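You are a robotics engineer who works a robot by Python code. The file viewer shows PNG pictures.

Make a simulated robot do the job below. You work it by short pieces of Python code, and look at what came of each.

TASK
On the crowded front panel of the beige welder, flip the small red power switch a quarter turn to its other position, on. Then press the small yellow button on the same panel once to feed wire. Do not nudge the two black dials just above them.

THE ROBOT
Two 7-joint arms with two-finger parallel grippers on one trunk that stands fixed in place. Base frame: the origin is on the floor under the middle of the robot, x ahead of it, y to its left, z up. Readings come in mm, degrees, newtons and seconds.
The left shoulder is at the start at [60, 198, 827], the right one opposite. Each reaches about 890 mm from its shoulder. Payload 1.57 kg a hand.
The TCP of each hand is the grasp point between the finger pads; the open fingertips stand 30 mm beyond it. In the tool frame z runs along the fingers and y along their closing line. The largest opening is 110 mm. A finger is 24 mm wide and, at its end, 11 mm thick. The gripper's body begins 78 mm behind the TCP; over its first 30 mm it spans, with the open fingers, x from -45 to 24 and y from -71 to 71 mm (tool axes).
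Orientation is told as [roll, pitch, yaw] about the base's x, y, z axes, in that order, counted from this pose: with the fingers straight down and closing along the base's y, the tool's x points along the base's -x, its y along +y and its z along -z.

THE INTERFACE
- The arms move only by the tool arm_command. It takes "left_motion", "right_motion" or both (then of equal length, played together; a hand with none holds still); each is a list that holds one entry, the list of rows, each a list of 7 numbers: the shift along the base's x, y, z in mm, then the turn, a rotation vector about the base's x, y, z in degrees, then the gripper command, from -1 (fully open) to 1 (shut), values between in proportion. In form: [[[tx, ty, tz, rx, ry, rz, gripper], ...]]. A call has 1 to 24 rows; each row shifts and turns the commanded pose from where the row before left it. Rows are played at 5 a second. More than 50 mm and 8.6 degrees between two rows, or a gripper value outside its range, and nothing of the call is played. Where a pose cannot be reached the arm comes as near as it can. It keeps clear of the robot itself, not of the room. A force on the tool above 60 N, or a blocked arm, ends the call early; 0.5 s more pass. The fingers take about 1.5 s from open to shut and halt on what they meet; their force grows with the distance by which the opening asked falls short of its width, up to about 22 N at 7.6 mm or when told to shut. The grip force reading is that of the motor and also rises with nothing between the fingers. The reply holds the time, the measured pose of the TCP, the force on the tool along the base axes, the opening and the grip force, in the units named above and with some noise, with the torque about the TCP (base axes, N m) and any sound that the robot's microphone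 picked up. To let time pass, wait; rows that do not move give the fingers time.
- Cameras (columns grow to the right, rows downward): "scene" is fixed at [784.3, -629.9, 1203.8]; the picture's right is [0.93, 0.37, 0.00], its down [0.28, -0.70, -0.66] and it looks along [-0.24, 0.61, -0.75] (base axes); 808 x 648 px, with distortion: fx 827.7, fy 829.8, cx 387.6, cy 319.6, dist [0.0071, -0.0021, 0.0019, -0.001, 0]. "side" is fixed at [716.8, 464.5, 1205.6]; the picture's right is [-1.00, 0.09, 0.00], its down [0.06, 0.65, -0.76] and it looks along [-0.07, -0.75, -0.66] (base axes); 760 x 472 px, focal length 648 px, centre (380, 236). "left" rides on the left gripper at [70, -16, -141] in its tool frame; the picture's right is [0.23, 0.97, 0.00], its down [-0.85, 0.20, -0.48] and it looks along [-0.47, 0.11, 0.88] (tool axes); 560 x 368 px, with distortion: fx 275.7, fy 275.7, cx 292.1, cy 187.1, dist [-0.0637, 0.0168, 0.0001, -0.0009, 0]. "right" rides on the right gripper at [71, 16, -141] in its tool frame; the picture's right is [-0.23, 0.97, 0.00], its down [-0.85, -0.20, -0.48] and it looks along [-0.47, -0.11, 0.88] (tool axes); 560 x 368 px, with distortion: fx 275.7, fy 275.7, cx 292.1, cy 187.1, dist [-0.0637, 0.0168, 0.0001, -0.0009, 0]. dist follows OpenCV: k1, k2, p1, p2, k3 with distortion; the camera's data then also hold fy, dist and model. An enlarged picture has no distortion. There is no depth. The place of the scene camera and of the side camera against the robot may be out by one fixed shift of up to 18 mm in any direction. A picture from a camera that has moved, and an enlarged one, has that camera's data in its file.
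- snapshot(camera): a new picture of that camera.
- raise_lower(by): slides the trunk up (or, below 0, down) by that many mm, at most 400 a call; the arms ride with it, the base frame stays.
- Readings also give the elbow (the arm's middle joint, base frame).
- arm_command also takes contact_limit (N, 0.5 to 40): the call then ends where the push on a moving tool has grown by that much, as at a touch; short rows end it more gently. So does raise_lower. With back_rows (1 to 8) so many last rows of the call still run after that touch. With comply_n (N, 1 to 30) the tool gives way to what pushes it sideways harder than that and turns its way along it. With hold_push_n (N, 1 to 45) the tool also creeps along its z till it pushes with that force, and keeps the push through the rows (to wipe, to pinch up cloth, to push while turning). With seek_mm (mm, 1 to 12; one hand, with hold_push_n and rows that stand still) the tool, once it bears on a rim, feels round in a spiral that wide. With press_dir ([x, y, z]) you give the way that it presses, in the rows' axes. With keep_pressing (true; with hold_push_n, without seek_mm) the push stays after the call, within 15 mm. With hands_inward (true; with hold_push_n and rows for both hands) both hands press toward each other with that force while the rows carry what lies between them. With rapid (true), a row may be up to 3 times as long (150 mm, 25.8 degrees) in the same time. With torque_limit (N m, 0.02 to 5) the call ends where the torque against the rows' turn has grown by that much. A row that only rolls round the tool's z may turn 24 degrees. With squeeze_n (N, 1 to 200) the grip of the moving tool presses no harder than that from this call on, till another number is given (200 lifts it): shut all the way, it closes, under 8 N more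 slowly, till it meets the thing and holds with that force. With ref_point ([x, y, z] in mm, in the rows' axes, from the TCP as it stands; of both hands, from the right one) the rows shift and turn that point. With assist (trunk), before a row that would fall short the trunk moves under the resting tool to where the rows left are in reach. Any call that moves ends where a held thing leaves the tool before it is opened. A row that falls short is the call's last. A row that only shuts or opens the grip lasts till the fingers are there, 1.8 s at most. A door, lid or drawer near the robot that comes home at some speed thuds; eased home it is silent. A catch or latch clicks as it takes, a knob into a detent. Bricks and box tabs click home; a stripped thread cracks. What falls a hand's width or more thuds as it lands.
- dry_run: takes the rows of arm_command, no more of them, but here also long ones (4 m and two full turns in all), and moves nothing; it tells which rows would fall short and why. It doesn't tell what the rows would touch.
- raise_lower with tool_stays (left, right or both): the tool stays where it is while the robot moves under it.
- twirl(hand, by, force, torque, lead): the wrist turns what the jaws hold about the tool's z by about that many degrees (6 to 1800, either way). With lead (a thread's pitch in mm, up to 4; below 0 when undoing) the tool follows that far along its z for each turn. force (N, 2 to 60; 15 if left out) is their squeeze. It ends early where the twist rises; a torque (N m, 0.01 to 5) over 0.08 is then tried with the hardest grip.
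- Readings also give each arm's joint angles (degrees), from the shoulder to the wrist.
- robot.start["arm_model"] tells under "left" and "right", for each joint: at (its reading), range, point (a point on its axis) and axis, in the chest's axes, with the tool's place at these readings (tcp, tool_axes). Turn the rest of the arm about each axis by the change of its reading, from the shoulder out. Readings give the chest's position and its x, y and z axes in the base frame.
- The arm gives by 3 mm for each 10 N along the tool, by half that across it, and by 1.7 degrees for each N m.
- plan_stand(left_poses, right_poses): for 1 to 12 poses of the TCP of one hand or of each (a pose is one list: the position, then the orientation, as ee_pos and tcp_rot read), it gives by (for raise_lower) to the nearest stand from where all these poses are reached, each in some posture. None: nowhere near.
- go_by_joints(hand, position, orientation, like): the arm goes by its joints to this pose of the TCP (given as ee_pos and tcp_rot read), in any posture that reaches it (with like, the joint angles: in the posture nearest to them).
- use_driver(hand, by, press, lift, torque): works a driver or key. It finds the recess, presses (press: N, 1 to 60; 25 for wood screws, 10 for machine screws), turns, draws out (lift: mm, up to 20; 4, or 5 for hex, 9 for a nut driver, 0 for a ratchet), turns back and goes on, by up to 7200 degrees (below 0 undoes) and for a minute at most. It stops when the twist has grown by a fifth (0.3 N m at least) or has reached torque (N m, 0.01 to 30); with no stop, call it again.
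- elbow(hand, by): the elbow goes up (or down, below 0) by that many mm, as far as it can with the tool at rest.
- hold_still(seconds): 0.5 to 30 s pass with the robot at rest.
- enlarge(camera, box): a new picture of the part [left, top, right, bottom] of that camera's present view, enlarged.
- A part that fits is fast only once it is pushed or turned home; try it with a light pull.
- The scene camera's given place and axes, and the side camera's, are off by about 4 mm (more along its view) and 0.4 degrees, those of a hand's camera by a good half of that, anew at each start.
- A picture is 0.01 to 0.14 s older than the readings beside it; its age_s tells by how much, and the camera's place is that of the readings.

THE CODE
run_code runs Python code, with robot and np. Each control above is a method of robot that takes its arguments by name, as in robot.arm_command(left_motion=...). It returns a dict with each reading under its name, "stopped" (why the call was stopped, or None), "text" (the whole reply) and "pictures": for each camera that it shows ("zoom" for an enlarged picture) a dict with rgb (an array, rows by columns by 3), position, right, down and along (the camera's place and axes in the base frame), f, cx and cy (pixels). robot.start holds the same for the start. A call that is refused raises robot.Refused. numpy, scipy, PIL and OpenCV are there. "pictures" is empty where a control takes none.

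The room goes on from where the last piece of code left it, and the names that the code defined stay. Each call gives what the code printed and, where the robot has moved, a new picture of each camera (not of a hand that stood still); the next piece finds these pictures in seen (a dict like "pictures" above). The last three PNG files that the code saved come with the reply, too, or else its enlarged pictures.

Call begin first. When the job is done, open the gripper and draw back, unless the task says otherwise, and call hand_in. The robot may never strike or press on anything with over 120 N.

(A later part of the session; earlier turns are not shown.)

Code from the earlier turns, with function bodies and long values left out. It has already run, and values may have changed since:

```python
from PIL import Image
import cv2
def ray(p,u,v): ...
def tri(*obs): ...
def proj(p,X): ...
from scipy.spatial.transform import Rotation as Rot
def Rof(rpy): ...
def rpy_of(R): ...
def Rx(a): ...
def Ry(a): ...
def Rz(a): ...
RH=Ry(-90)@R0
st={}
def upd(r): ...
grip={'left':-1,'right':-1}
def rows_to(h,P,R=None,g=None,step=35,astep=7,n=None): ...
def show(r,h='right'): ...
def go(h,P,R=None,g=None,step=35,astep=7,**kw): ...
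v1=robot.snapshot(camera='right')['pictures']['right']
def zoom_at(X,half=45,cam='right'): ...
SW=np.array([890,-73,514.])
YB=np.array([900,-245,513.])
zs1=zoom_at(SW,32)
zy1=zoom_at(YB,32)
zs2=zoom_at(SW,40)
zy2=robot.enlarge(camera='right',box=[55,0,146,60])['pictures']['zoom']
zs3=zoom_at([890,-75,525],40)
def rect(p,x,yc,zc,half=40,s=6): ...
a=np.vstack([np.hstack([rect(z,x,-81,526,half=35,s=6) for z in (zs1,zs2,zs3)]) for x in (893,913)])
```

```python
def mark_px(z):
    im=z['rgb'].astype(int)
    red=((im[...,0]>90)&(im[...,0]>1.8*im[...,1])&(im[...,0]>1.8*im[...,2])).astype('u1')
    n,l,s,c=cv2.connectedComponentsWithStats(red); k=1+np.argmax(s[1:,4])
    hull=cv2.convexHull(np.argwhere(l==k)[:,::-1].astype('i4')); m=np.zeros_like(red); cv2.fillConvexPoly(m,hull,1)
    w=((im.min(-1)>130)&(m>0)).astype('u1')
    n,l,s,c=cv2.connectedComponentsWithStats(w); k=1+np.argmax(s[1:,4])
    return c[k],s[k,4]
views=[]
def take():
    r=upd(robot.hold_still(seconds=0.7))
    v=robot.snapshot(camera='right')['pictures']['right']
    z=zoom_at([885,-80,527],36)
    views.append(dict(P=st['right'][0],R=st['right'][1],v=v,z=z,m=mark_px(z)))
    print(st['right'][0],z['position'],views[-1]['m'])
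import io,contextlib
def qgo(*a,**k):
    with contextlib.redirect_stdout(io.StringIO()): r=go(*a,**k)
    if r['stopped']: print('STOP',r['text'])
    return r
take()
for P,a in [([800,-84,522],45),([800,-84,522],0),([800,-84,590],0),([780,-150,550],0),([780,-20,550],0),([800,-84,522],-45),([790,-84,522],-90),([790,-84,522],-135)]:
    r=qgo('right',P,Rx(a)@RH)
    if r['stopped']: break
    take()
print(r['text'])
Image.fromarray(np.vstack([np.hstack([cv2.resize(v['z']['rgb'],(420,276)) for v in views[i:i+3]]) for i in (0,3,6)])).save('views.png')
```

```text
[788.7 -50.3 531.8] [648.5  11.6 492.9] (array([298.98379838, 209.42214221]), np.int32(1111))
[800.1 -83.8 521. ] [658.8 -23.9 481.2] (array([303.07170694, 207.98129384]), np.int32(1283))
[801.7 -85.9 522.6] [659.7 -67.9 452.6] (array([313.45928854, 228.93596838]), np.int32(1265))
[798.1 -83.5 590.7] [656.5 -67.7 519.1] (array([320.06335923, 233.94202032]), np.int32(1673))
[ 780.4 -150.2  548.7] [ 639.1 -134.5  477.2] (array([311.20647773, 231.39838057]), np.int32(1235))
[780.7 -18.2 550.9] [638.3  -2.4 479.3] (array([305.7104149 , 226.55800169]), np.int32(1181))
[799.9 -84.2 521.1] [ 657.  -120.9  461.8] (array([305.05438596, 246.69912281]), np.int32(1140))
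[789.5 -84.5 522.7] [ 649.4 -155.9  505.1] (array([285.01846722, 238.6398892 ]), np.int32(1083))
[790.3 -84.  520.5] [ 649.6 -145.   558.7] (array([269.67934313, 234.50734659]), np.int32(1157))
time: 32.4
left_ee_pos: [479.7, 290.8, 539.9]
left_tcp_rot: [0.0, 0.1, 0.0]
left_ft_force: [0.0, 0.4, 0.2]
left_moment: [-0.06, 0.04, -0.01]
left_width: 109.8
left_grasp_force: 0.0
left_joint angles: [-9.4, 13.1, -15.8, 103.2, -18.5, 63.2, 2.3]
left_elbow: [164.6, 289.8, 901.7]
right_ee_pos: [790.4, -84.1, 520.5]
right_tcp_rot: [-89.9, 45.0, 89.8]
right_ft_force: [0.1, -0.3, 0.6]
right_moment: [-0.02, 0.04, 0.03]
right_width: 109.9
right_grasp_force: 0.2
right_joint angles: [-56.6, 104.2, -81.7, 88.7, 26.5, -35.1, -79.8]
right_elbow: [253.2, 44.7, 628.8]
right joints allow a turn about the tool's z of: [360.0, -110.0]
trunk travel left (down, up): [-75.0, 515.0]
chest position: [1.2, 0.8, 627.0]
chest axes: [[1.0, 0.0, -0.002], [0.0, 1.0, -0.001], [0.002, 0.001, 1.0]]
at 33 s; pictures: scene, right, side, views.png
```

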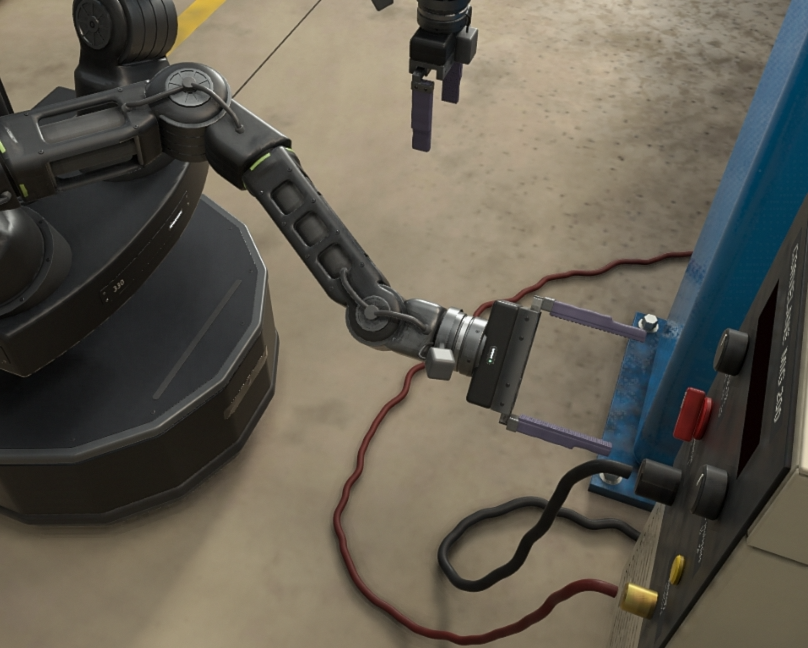

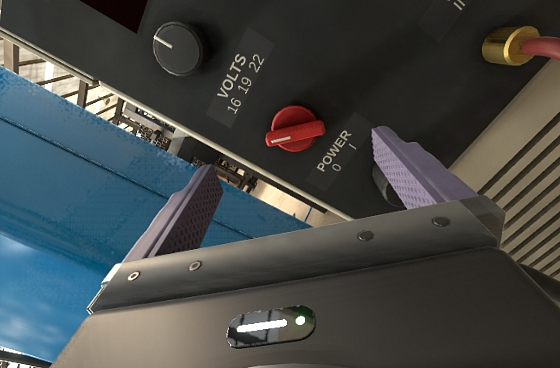

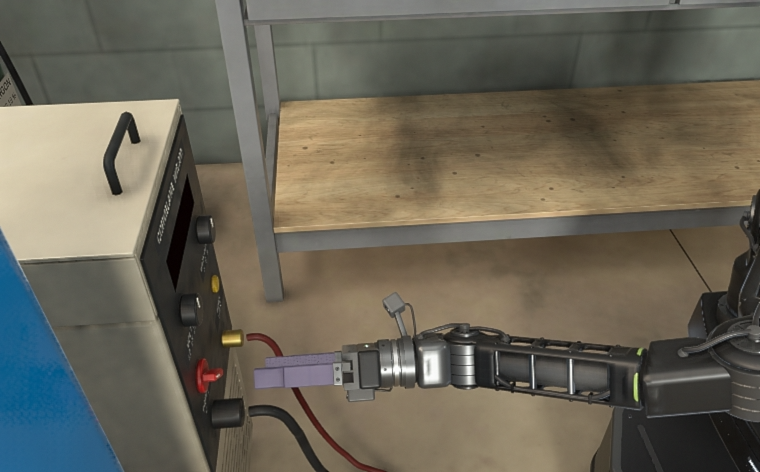

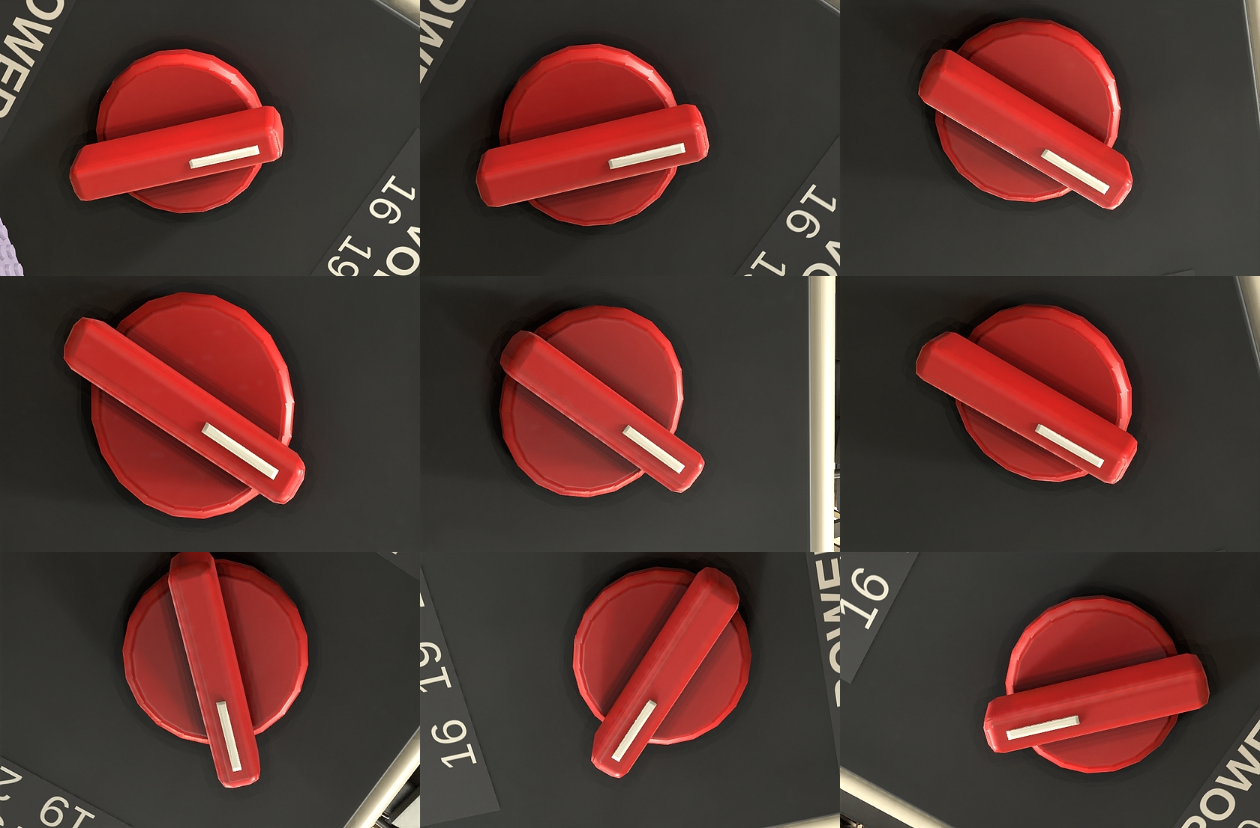

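```python
from scipy.optimize import least_squares
def corr(p,R,q):
    dR=R@Rot.from_rotvec(q[3:6],degrees=True).as_matrix()@R.T
    o=dict(p); o['position']=p['position']+R@q[:3]
    for k in ('right','down','along'): o[k]=dR@p[k]
    return o
def res(x):
    out=[]
    for v in views:
        c=corr(v['z'],v['R'],x[3:9]); out+=list((proj(c,x[:3])-v['m'][0])/c['f']*240/0.6)
    return np.r_[out,x[3:6]/2,x[6:9]/0.3]
s=least_squares(res,np.r_[880,-76,530,np.zeros(6)])
print(s.x.round(2),(s.fun*0.6).round(1)); print(np.sqrt(np.diag(np.linalg.inv(s.jac.T@s.jac))).round(2))
HE=s.x[3:9];MK=s.x[:3]
print(tri(*[(v['z'],*v['m'][0]) for v in views]))
cz=[corr(v['z'],v['R'],HE) for v in views]
yc,zc=MK[1]-9,MK[2]-9
Image.fromarray(np.vstack([np.hstack([rect(cz[i],x,yc,zc,half=30,s=5) for i in (1,3,6,8)]) for x in (MK[0],MK[0]+18,MK[0]+24)])).save('rect.png')
print(yc,zc)
```

```text
[ 8.8051e+02 -7.6240e+01  5.2855e+02  3.7300e+00 -8.0000e-02  3.0000e-02
  1.0000e-02  2.6000e-01 -2.9000e-01] [ 0.7  0.5  1.   0.4 -0.4  0.1 -0.5 -0.8 -0.4 -0.5  0.7 -0.3 -0.7 -0.9
 -0.2  0.6 -0.2  0.7  1.1 -0.   0.   0.   0.5 -0.6]
[2.33 0.26 0.26 1.06 1.04 2.   0.24 0.25 0.2 ]
(array([870.2, -76. , 529.7]), [0.7, 1.9, 0.2, 3.6, 3.3, 2.2, 1.8, 2.2, 2.6])
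-85.23553292542371 519.5523797316016
at 33 s; pictures: rect.png
```

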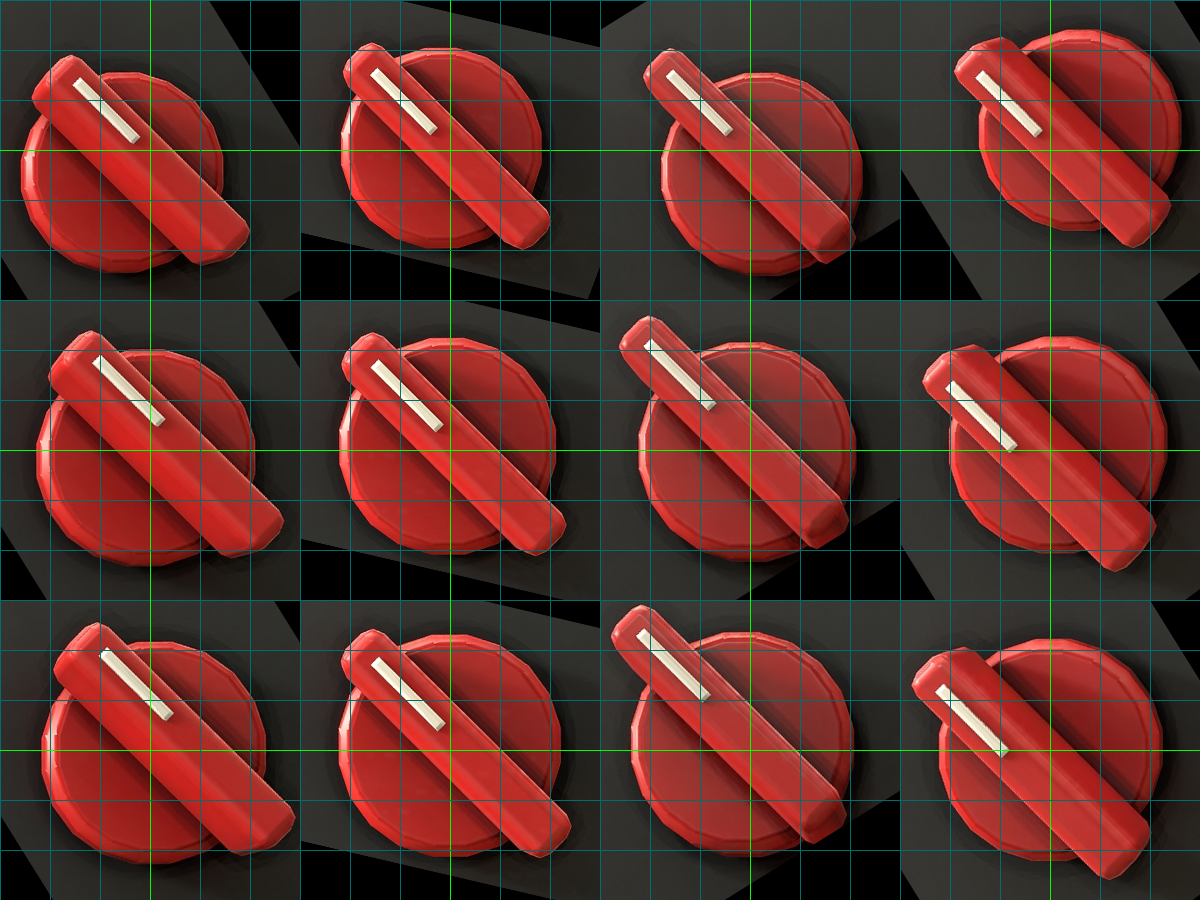

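```python
AX=np.array([0,-85.0,520.2])
def at(x): return AX+[x,0,0]
gw=lambda w:1-2*w/110
r=qgo('right',at(800),Rx(-45)@RH,g=gw(30))
r=qgo('right',at(838),Rx(-45)@RH,step=10)
r=upd(robot.hold_still(seconds=0.7));print(r['text'])
a=zoom_at(at(880),55)
b=robot.enlarge(camera='side',box=[180,335,310,415])['pictures']['zoom']
c=robot.enlarge(camera='scene',box=[610,360,740,464])['pictures']['zoom']
```

```text
time: 38.0
left_ee_pos: [479.8, 290.5, 540.1]
left_tcp_rot: [0.0, 0.1, 0.0]
left_ft_force: [-0.2, 0.8, -0.3]
left_mean force: [-0.08, 0.01, 0.39]
left_moment: [-0.02, 0.02, 0.0]
left_width: 109.8
left_grasp_force: 0.0
left_joint angles: [-9.4, 13.1, -15.8, 103.3, -18.5, 63.2, 2.3]
left_elbow: [164.6, 289.8, 901.7]
right_ee_pos: [836.9, -84.6, 519.2]
right_tcp_rot: [-90.1, -44.9, 90.4]
right_ft_force: [-0.6, -0.6, -0.4]
right_mean force: [-0.06, 0.15, 0.21]
right_moment: [-0.02, -0.03, 0.01]
right_width: 30.4
right_grasp_force: 0.1
right_joint angles: [-37.9, 79.9, -51.4, 74.7, 24.4, -41.6, -30.8]
right_elbow: [319.5, -52.9, 713.1]
trunk travel left (down, up): [-75.0, 515.0]
chest position: [0.9, -0.1, 627.3]
chest axes: [[1.0, 0.0, -0.0021], [0.0, 1.0, -0.0008], [0.0021, 0.0008, 1.0]]
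at 38 s; pictures: scene, right, side, 078_zoom.png, 079_zoom.png, 080_zoom.png
```

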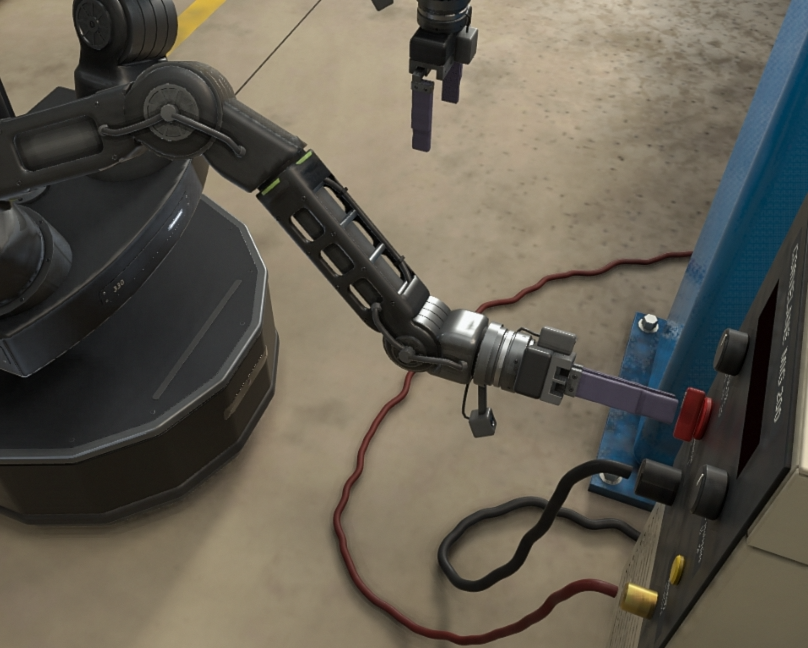

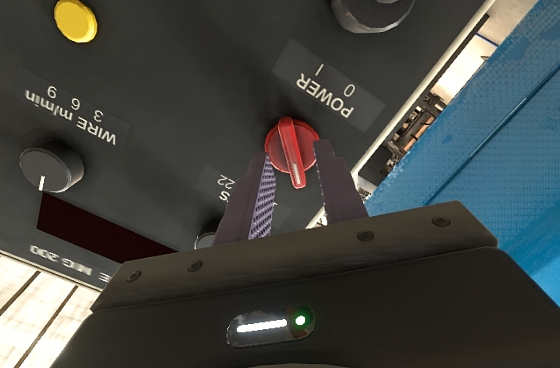

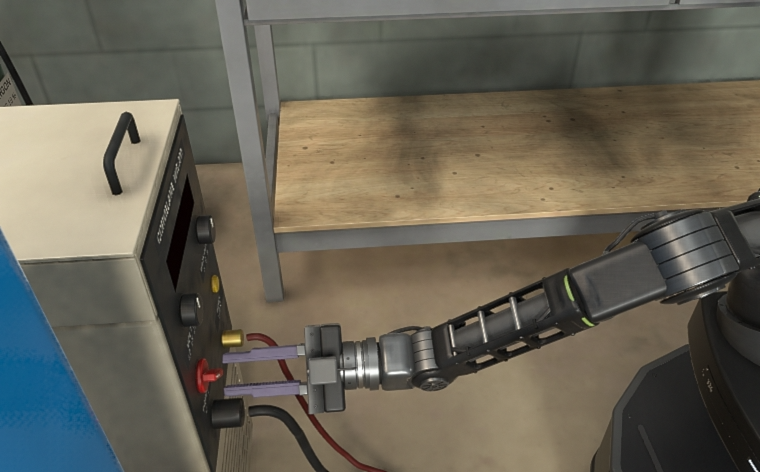

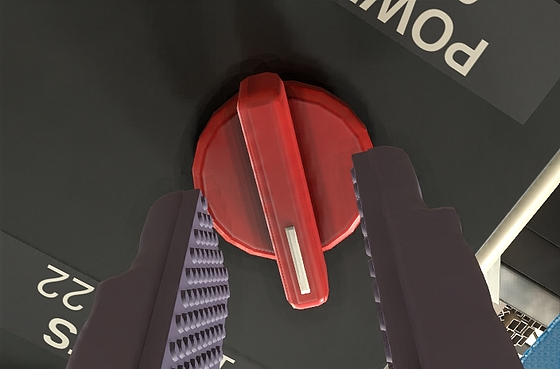

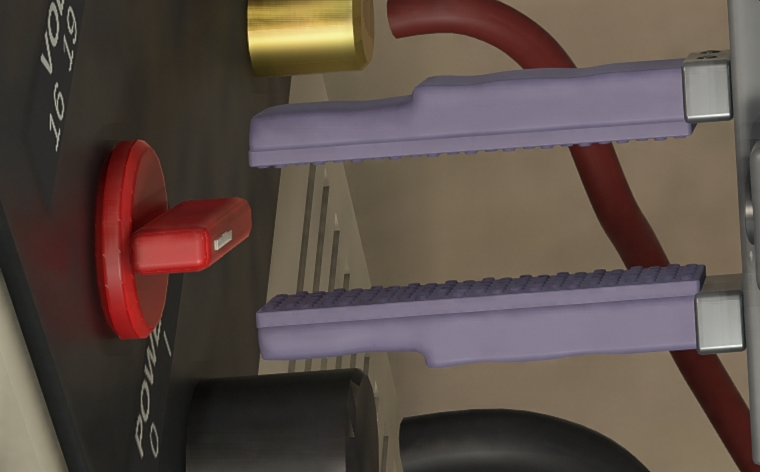

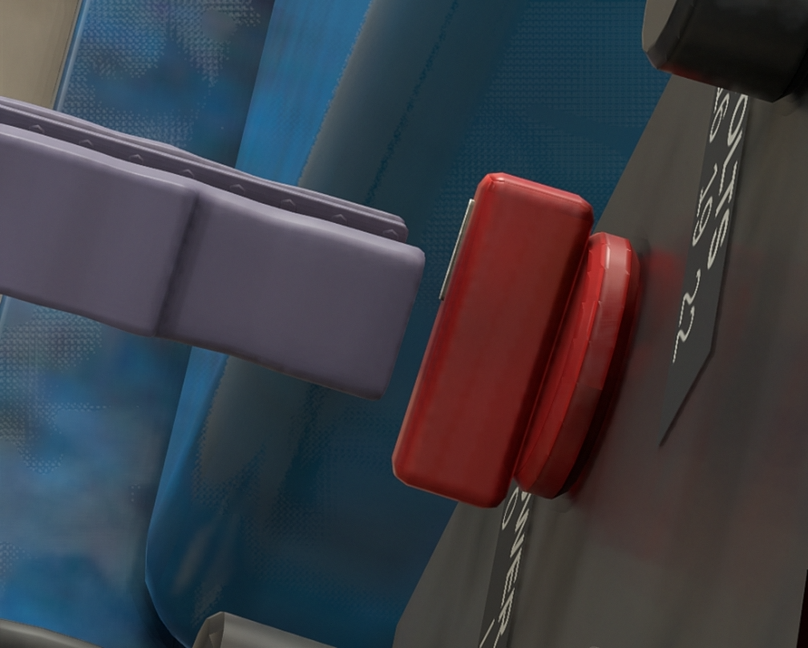

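```python
g=grip['right']
d=at(0)-st['right'][0]
rows=[[3,d[1]/5,d[2]/5,0,0,0,g]]*5+[[1.5,0,0,0,0,0,g]]*12
r=upd(robot.arm_command(right_motion=[rows],contact_limit=3));print(r['text'])
```

```text
time: 41.0
left_ee_pos: [479.8, 290.5, 540.0]
left_tcp_rot: [0.0, 0.1, 0.0]
left_ft_force: [0.8, 0.4, 0.9]
left_moment: [-0.01, -0.01, 0.04]
left_width: 109.8
left_grasp_force: 0.1
left_joint angles: [-9.4, 13.1, -15.8, 103.3, -18.5, 63.2, 2.3]
left_elbow: [164.6, 289.8, 901.7]
right_ee_pos: [861.3, -84.5, 520.1]
right_tcp_rot: [-90.1, -44.9, 90.4]
right_ft_force: [-0.2, 0.1, -0.1]
right_moment: [-0.01, -0.01, 0.01]
right_width: 30.4
right_grasp_force: 0.1
right_joint angles: [-34.3, 82.2, -51.4, 66.2, 25.6, -37.5, -32.6]
right_elbow: [331.1, -64.5, 694.8]
right joints allow a turn about the tool's z of: [330.0, -200.0]
trunk travel left (down, up): [-76.0, 514.0]
chest position: [1.0, -0.1, 627.3]
chest axes: [[1.0, 0.0, -0.0022], [0.0, 1.0, -0.0008], [0.0022, 0.0008, 1.0]]
stopped in row 12 (right hand): the force on the tool changed by as much as was asked; the commanded pose now lies on the row's line, as far along as the tool got
at 41 s; pictures: scene, right, side
```

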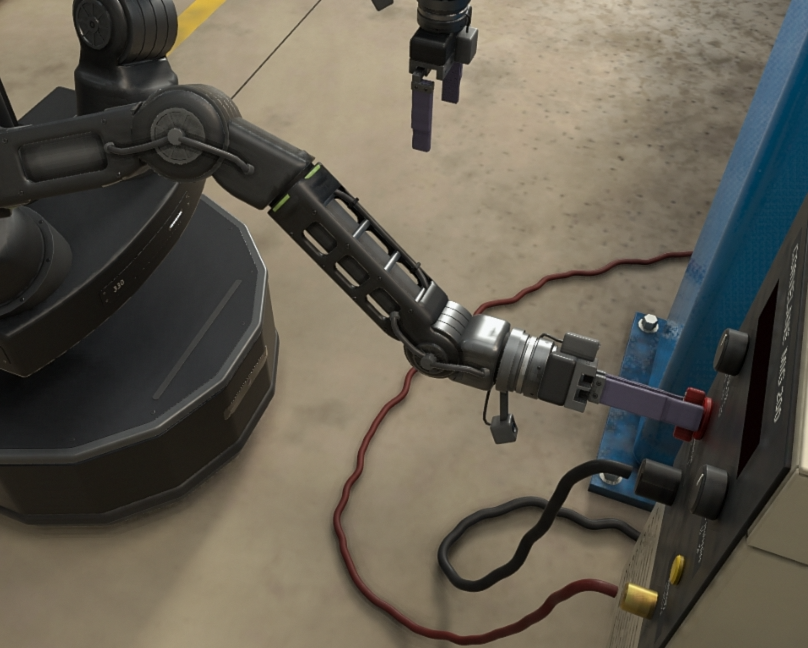

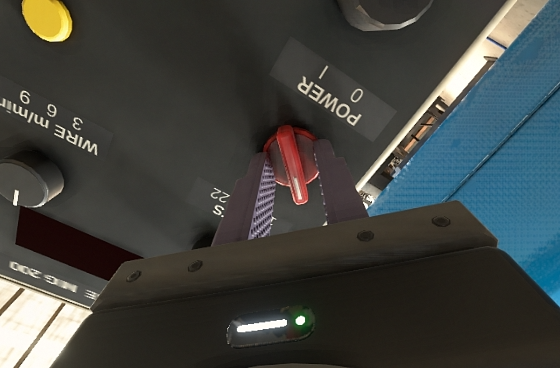

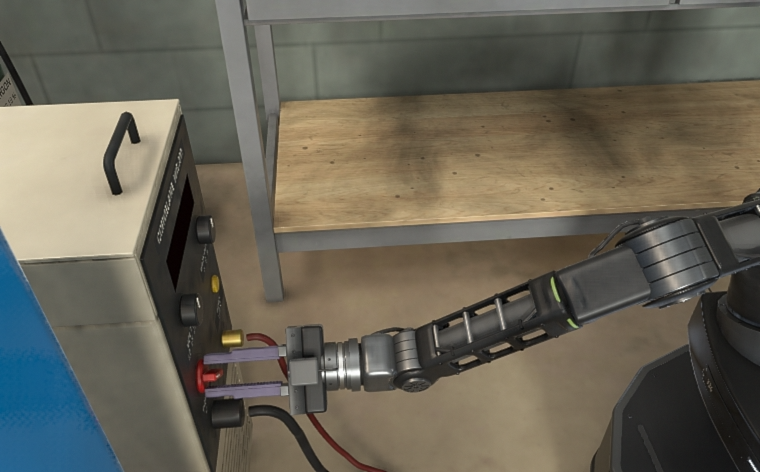

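```python
b=robot.enlarge(camera='side',box=[180,335,310,415])['pictures']['zoom']
r=upd(robot.arm_command(right_motion=[[[-2,0,0,0,0,0,g],[0,0,0,0,0,0,g]]]))
grip['right']=1
r=upd(robot.arm_command(right_motion=[[[0,0,0,0,0,0,1]]*8],squeeze_n=15));print(r['text'])
c=robot.enlarge(camera='scene',box=[610,360,740,464])['pictures']['zoom']
b=robot.enlarge(camera='side',box=[180,335,310,415])['pictures']['zoom']
print(robot.dry_run(right_motion=[[[0,0,0,5,0,0,1]]*19])['text'])
```

```text
time: 44.4
left_ee_pos: [479.8, 290.4, 540.0]
left_tcp_rot: [0.0, 0.1, 0.0]
left_ft_force: [-0.2, 0.8, -0.3]
left_mean force: [0.03, 0.06, -0.14]
left_moment: [-0.02, -0.01, 0.02]
left_width: 109.8
left_grasp_force: 0.0
left_joint angles: [-9.4, 13.1, -15.8, 103.3, -18.5, 63.2, 2.3]
left_elbow: [164.6, 289.8, 901.7]
right_ee_pos: [859.8, -84.3, 520.9]
right_tcp_rot: [-90.1, -45.0, 90.4]
right_ft_force: [0.8, 0.8, 0.7]
right_mean force: [0.68, 0.3, -0.02]
right_moment: [0.1, 0.01, -0.08]
right_width: 9.9
right_grasp_force: 12.6
right_joint angles: [-34.6, 81.9, -51.4, 66.8, 25.7, -37.6, -32.6]
right_elbow: [328.4, -61.5, 701.5]
right joints allow a turn about the tool's z of: [330.0, -200.0]
trunk travel left (down, up): [-76.0, 514.0]
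chest position: [1.0, -0.1, 627.3]
chest axes: [[1.0, 0.0, -0.0023], [0.0, 1.0, -0.0008], [0.0023, 0.0008, 1.0]]
every row is in reach
at 44 s; pictures: scene, right, side, 084_zoom.png, 087_zoom.png, 088_zoom.png
```

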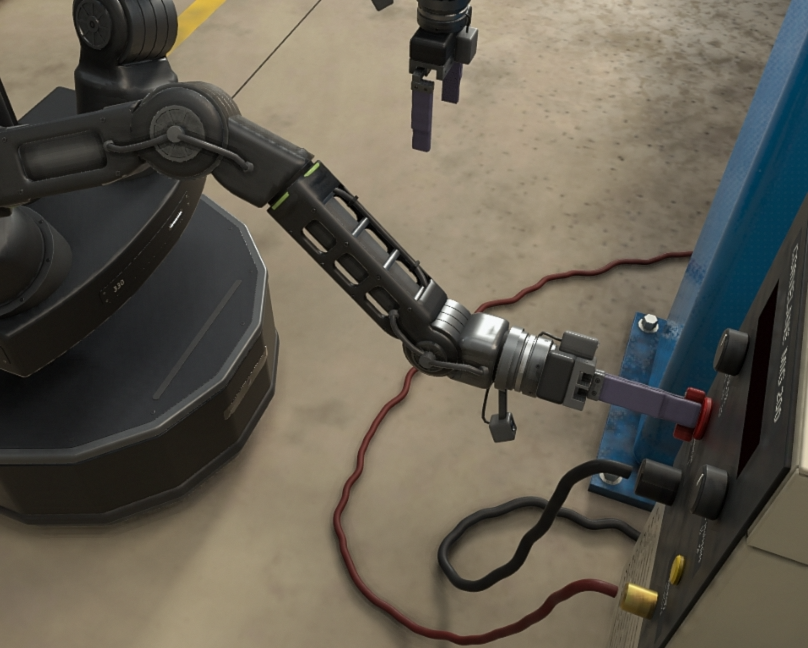

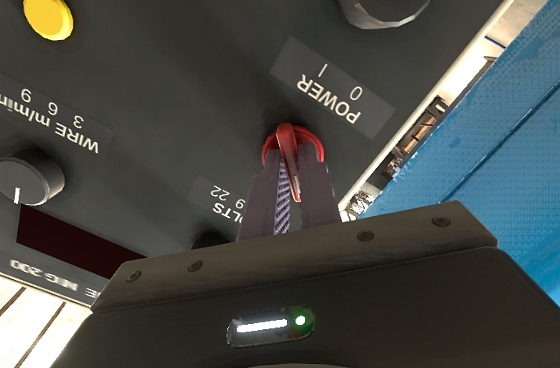

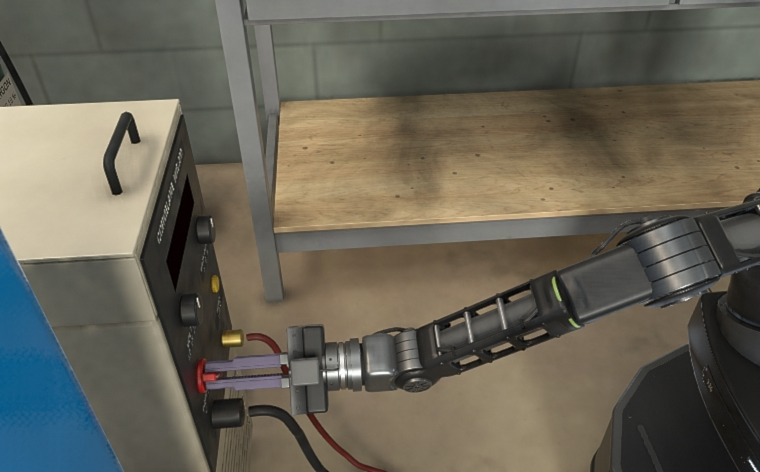

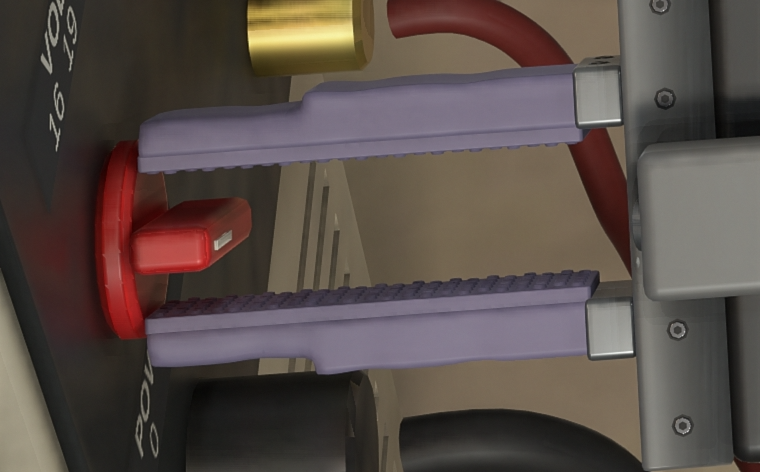

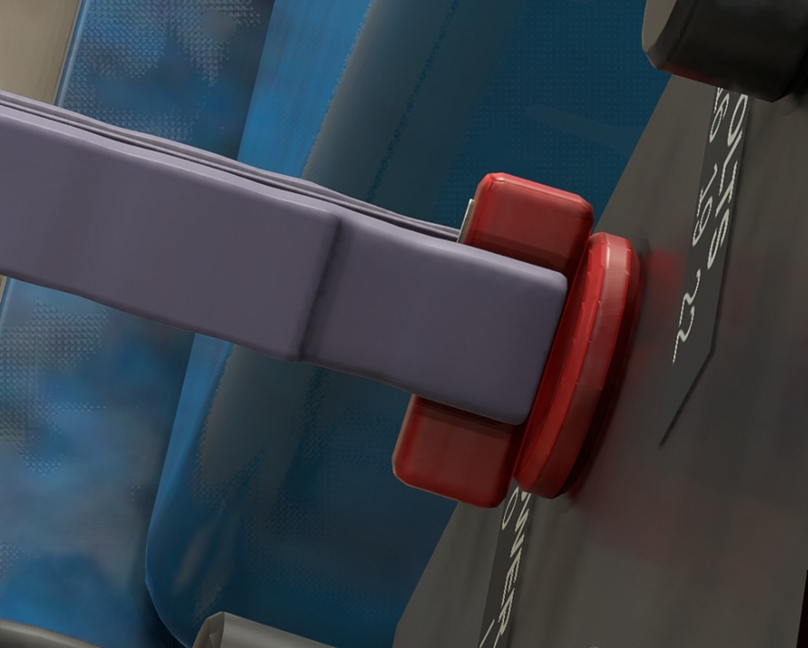

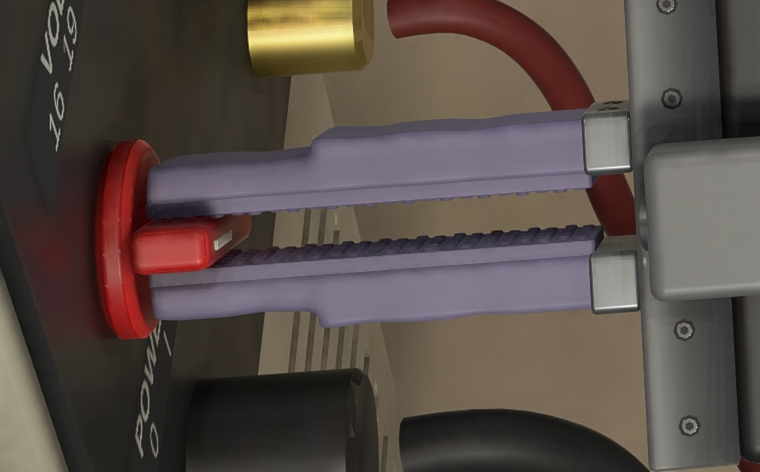

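```python
def brief(r):
    print('\n'.join(l for l in r['text'].split('\n') if not l.startswith(('left','chest','trunk'))))
r=upd(robot.arm_command(right_motion=[[[0,0,0,3,0,0,1]]*10],torque_limit=0.6,squeeze_n=22));brief(r)
b=robot.enlarge(camera='side',box=[180,335,310,415])['pictures']['zoom']
a=zoom_at(at(880),55)
```

```text
time: 46.8
right_ee_pos: [859.3, -84.8, 521.1]
right_tcp_rot: [-91.0, -74.9, 91.0]
right_ft_force: [-0.6, 1.9, -0.2]
right_moment: [-0.07, -0.06, -0.12]
right_width: 9.9
right_grasp_force: 22.0
right_joint angles: [-29.3, 76.6, -39.6, 66.9, 22.4, -40.6, -12.7]
right_elbow: [338.2, -94.3, 714.0]
right joints allow a turn about the tool's z of: [300.0, -230.0]
at 47 s; pictures: scene, right, side, 092_zoom.png, 094_zoom.png
```

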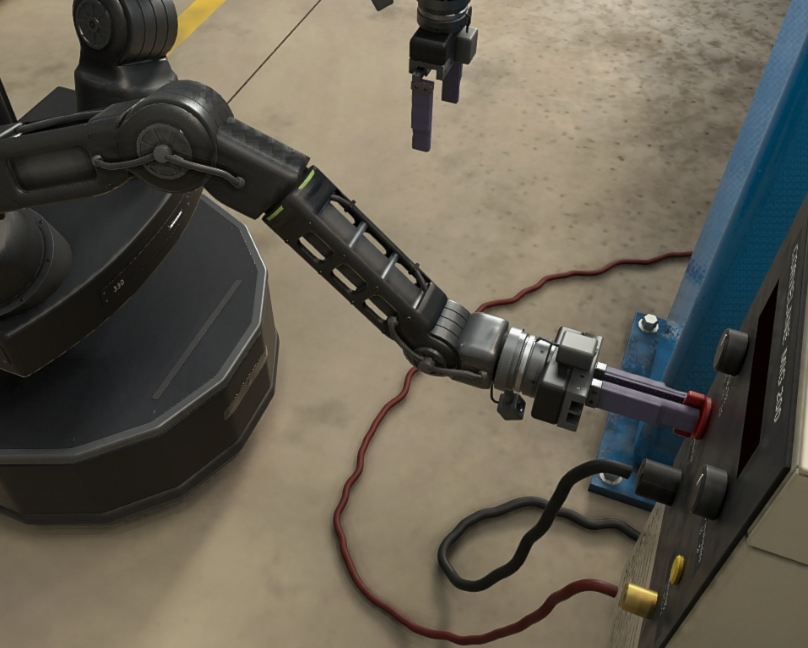

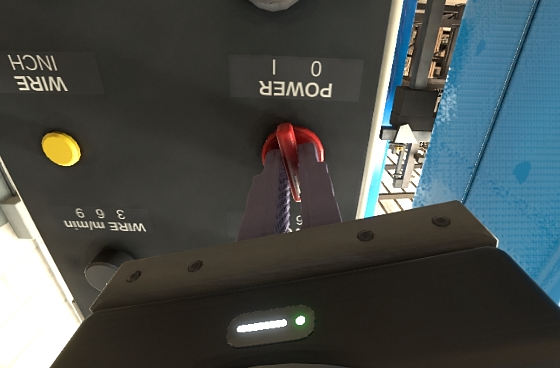

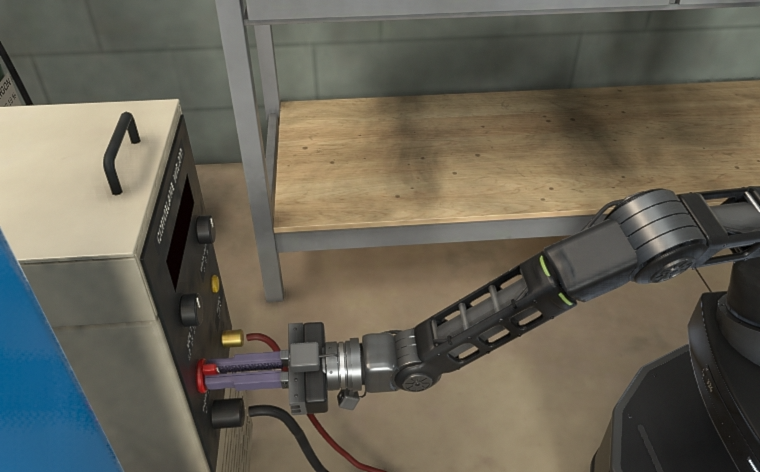

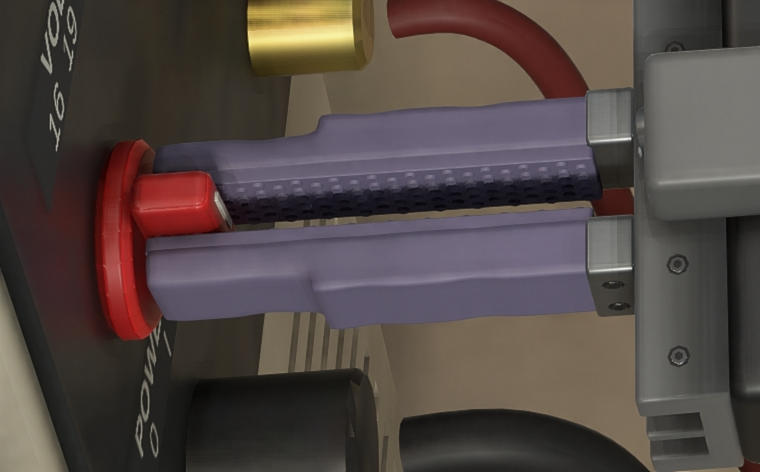

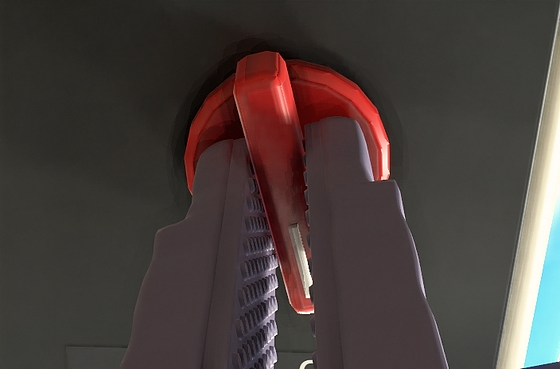

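```python
r=upd(robot.arm_command(right_motion=[[[0,0,0,3,0,0,1]]*18+[[0,0,0,1.5,0,0,1]]*4],torque_limit=0.4));brief(r)
b=robot.enlarge(camera='side',box=[180,335,310,415])['pictures']['zoom']
a=zoom_at(at(880),55)
```

```text
time: 51.4
right_ee_pos: [860.3, -87.3, 521.1]
right_tcp_rot: [90.1, -45.2, -90.4]
right_ft_force: [-1.1, -4.3, 1.5]
right_moment: [-0.04, -0.33, -0.32]
right_width: 9.9
right_grasp_force: 22.0
right_joint angles: [-17.7, 70.4, -18.0, 66.8, 16.2, -44.4, 30.3]
right_elbow: [351.5, -145.5, 721.1]
right joints allow a turn about the tool's z of: [240.0, -290.0]
at 51 s; pictures: scene, right, side, 097_zoom.png, 099_zoom.png
```

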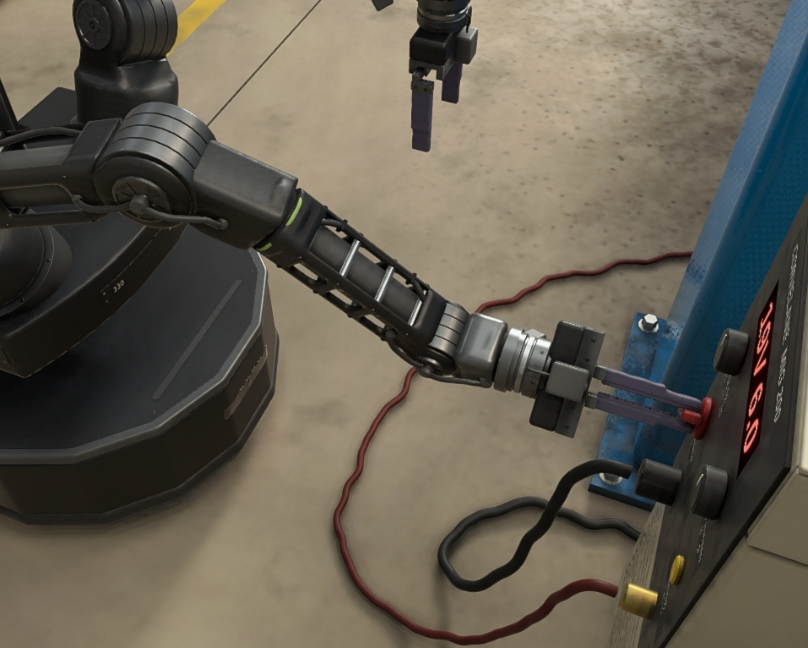

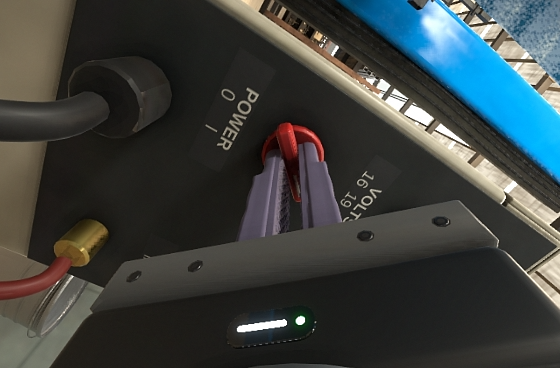

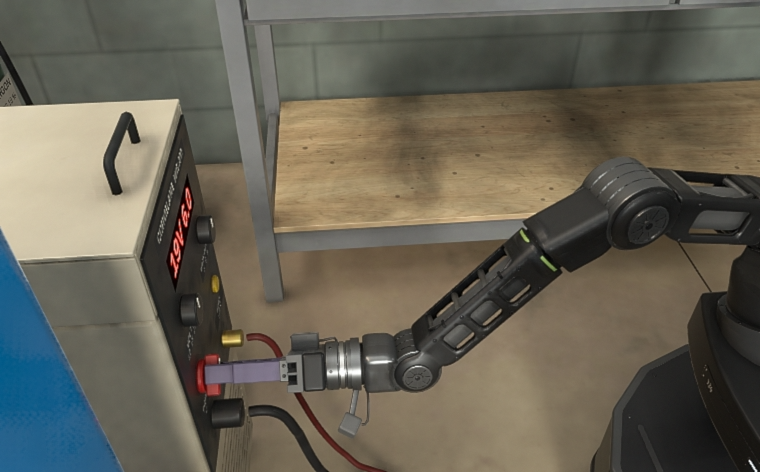

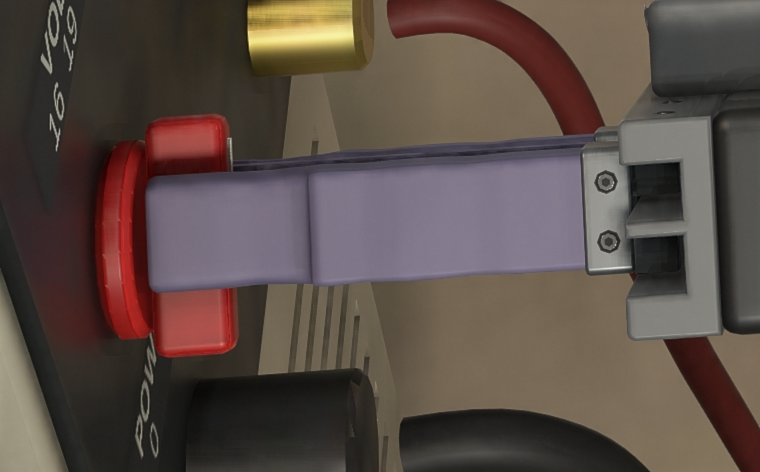

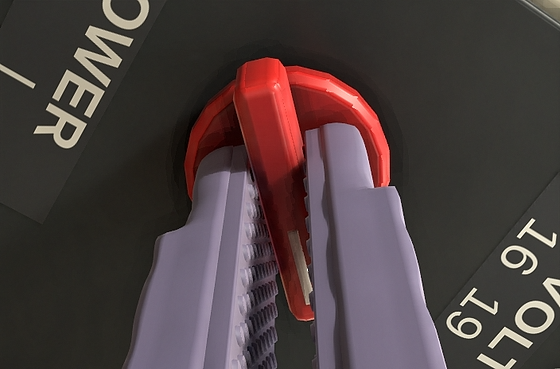

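```python
g=grip['right']=gw(32)
r=upd(robot.arm_command(right_motion=[[[0,0,0,0,0,0,g]]*6]));brief(r)
r=upd(robot.arm_command(right_motion=[[[-10,0,0,0,0,0,g]]*6]))
r=qgo('right',[795,-160,560],RH)
r=upd(robot.hold_still(seconds=0.7));brief(r)
z=corr(zoom_at(at(885),45),st['right'][1],HE)
zy=[corr(zoom_at([900,-255,520],35),st['right'][1],HE)]
Image.fromarray(rect(z,878,-85,520,half=40,s=6)).save('sw_on.png')
Image.fromarray(rect(zy[0],897,-255,520,half=30,s=6)).save('yb.png')
```

```text
time: 53.5
right_ee_pos: [860.3, -86.8, 521.2]
right_tcp_rot: [90.1, -45.0, -90.3]
right_ft_force: [0.2, 0.4, 0.0]
right_mean force: [-0.13, -0.6, 0.43]
right_moment: [0.02, 0.01, -0.01]
right_width: 31.8
right_grasp_force: 0.0
right_joint angles: [-17.8, 70.4, -18.0, 66.9, 16.3, -44.4, 30.3]
right_elbow: [352.9, -145.9, 722.1]
right joints allow a turn about the tool's z of: [240.0, -290.0]
time: 57.7
right_ee_pos: [797.3, -160.3, 560.9]
right_tcp_rot: [36.1, -89.9, -35.8]
right_ft_force: [0.3, 0.6, -0.3]
right_mean force: [-0.19, 0.05, -0.33]
right_moment: [0.0, 0.0, -0.02]
right_width: 31.8
right_grasp_force: 0.1
right_joint angles: [-28.0, 57.2, -36.3, 92.3, 6.6, -50.8, 5.8]
right_elbow: [313.5, -142.3, 797.1]
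at 58 s; pictures: scene, right, side, sw_on.png, yb.png
```

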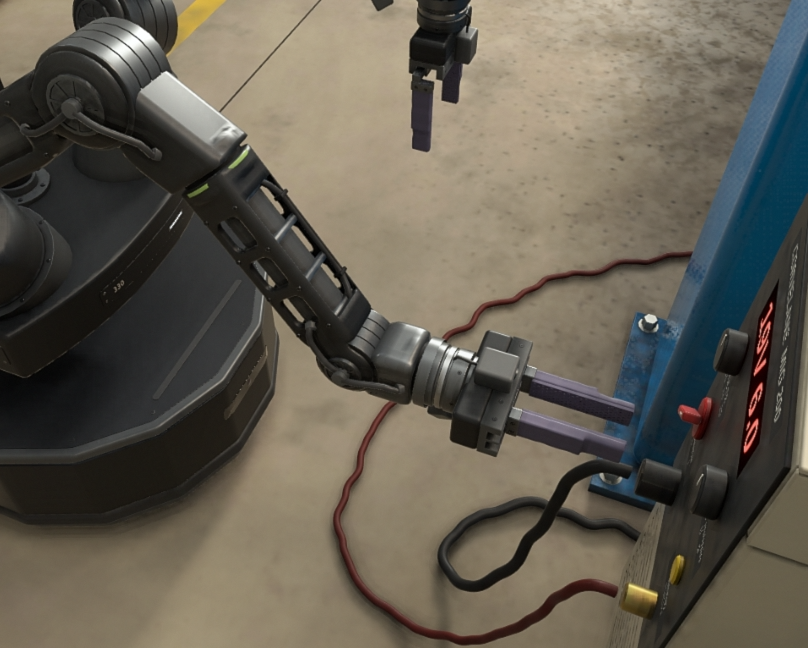

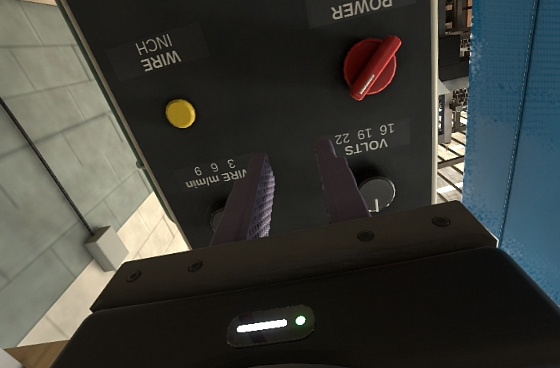

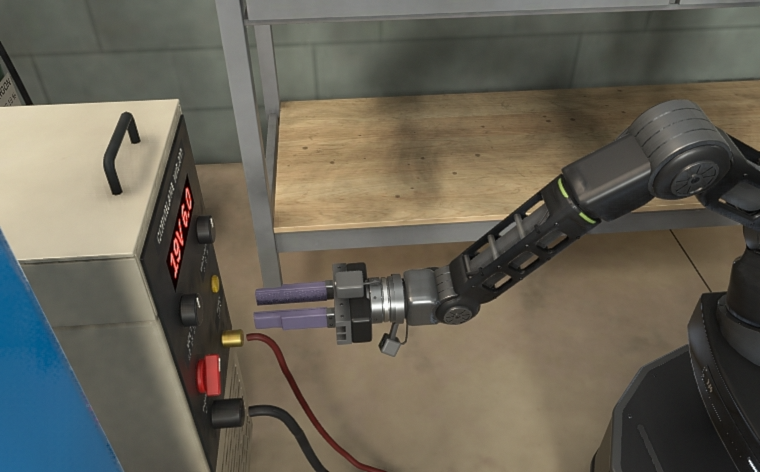

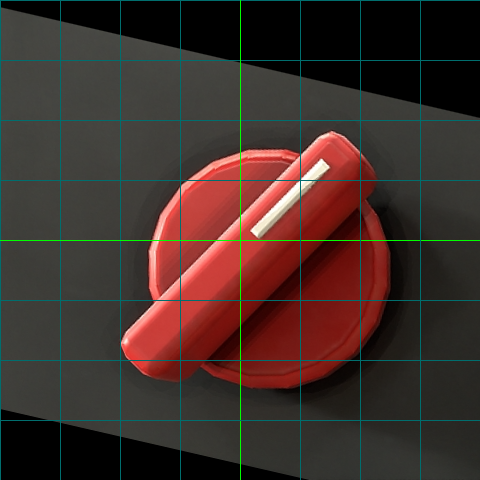

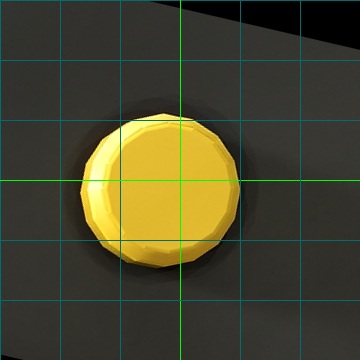

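```python
r=qgo('right',[800,-253.5,519.5],RH,g=1)
r=upd(robot.arm_command(right_motion=[[[0,0,0,0,0,0,1]]*4]))
zy.append(corr(zoom_at([897,-253,520],35),st['right'][1],HE))
r=qgo('right',[846,-253.5,519.5],RH,step=10)
r=upd(robot.hold_still(seconds=0.7));brief(r)
zy.append(corr(zoom_at([897,-253,520],40),st['right'][1],HE))
Image.fromarray(np.hstack([rect(z,897,-253.5,519.5,half=30,s=6) for z in zy])).save('yb.png')
b=robot.enlarge(camera='side',box=[185,250,295,318])['pictures']['zoom']
c=robot.enlarge(camera='scene',box=[600,510,730,614])['pictures']['zoom']
Image.fromarray(b['rgb']).save('b.png');Image.fromarray(c['rgb']).save('c.png')
```

```text
time: 62.6
right_ee_pos: [847.5, -255.1, 518.9]
right_tcp_rot: [143.6, -89.6, -143.5]
right_ft_force: [-0.3, -0.5, -0.3]
right_mean force: [0.14, 0.1, -0.13]
right_moment: [-0.02, 0.02, 0.02]
right_width: 0.0
right_grasp_force: 17.8
right_joint angles: [-12.8, 66.2, -36.6, 74.2, -4.1, -48.1, 16.0]
right_elbow: [352.0, -190.7, 733.1]
at 63 s; pictures: scene, right, side, yb.png, b.png, c.png
```

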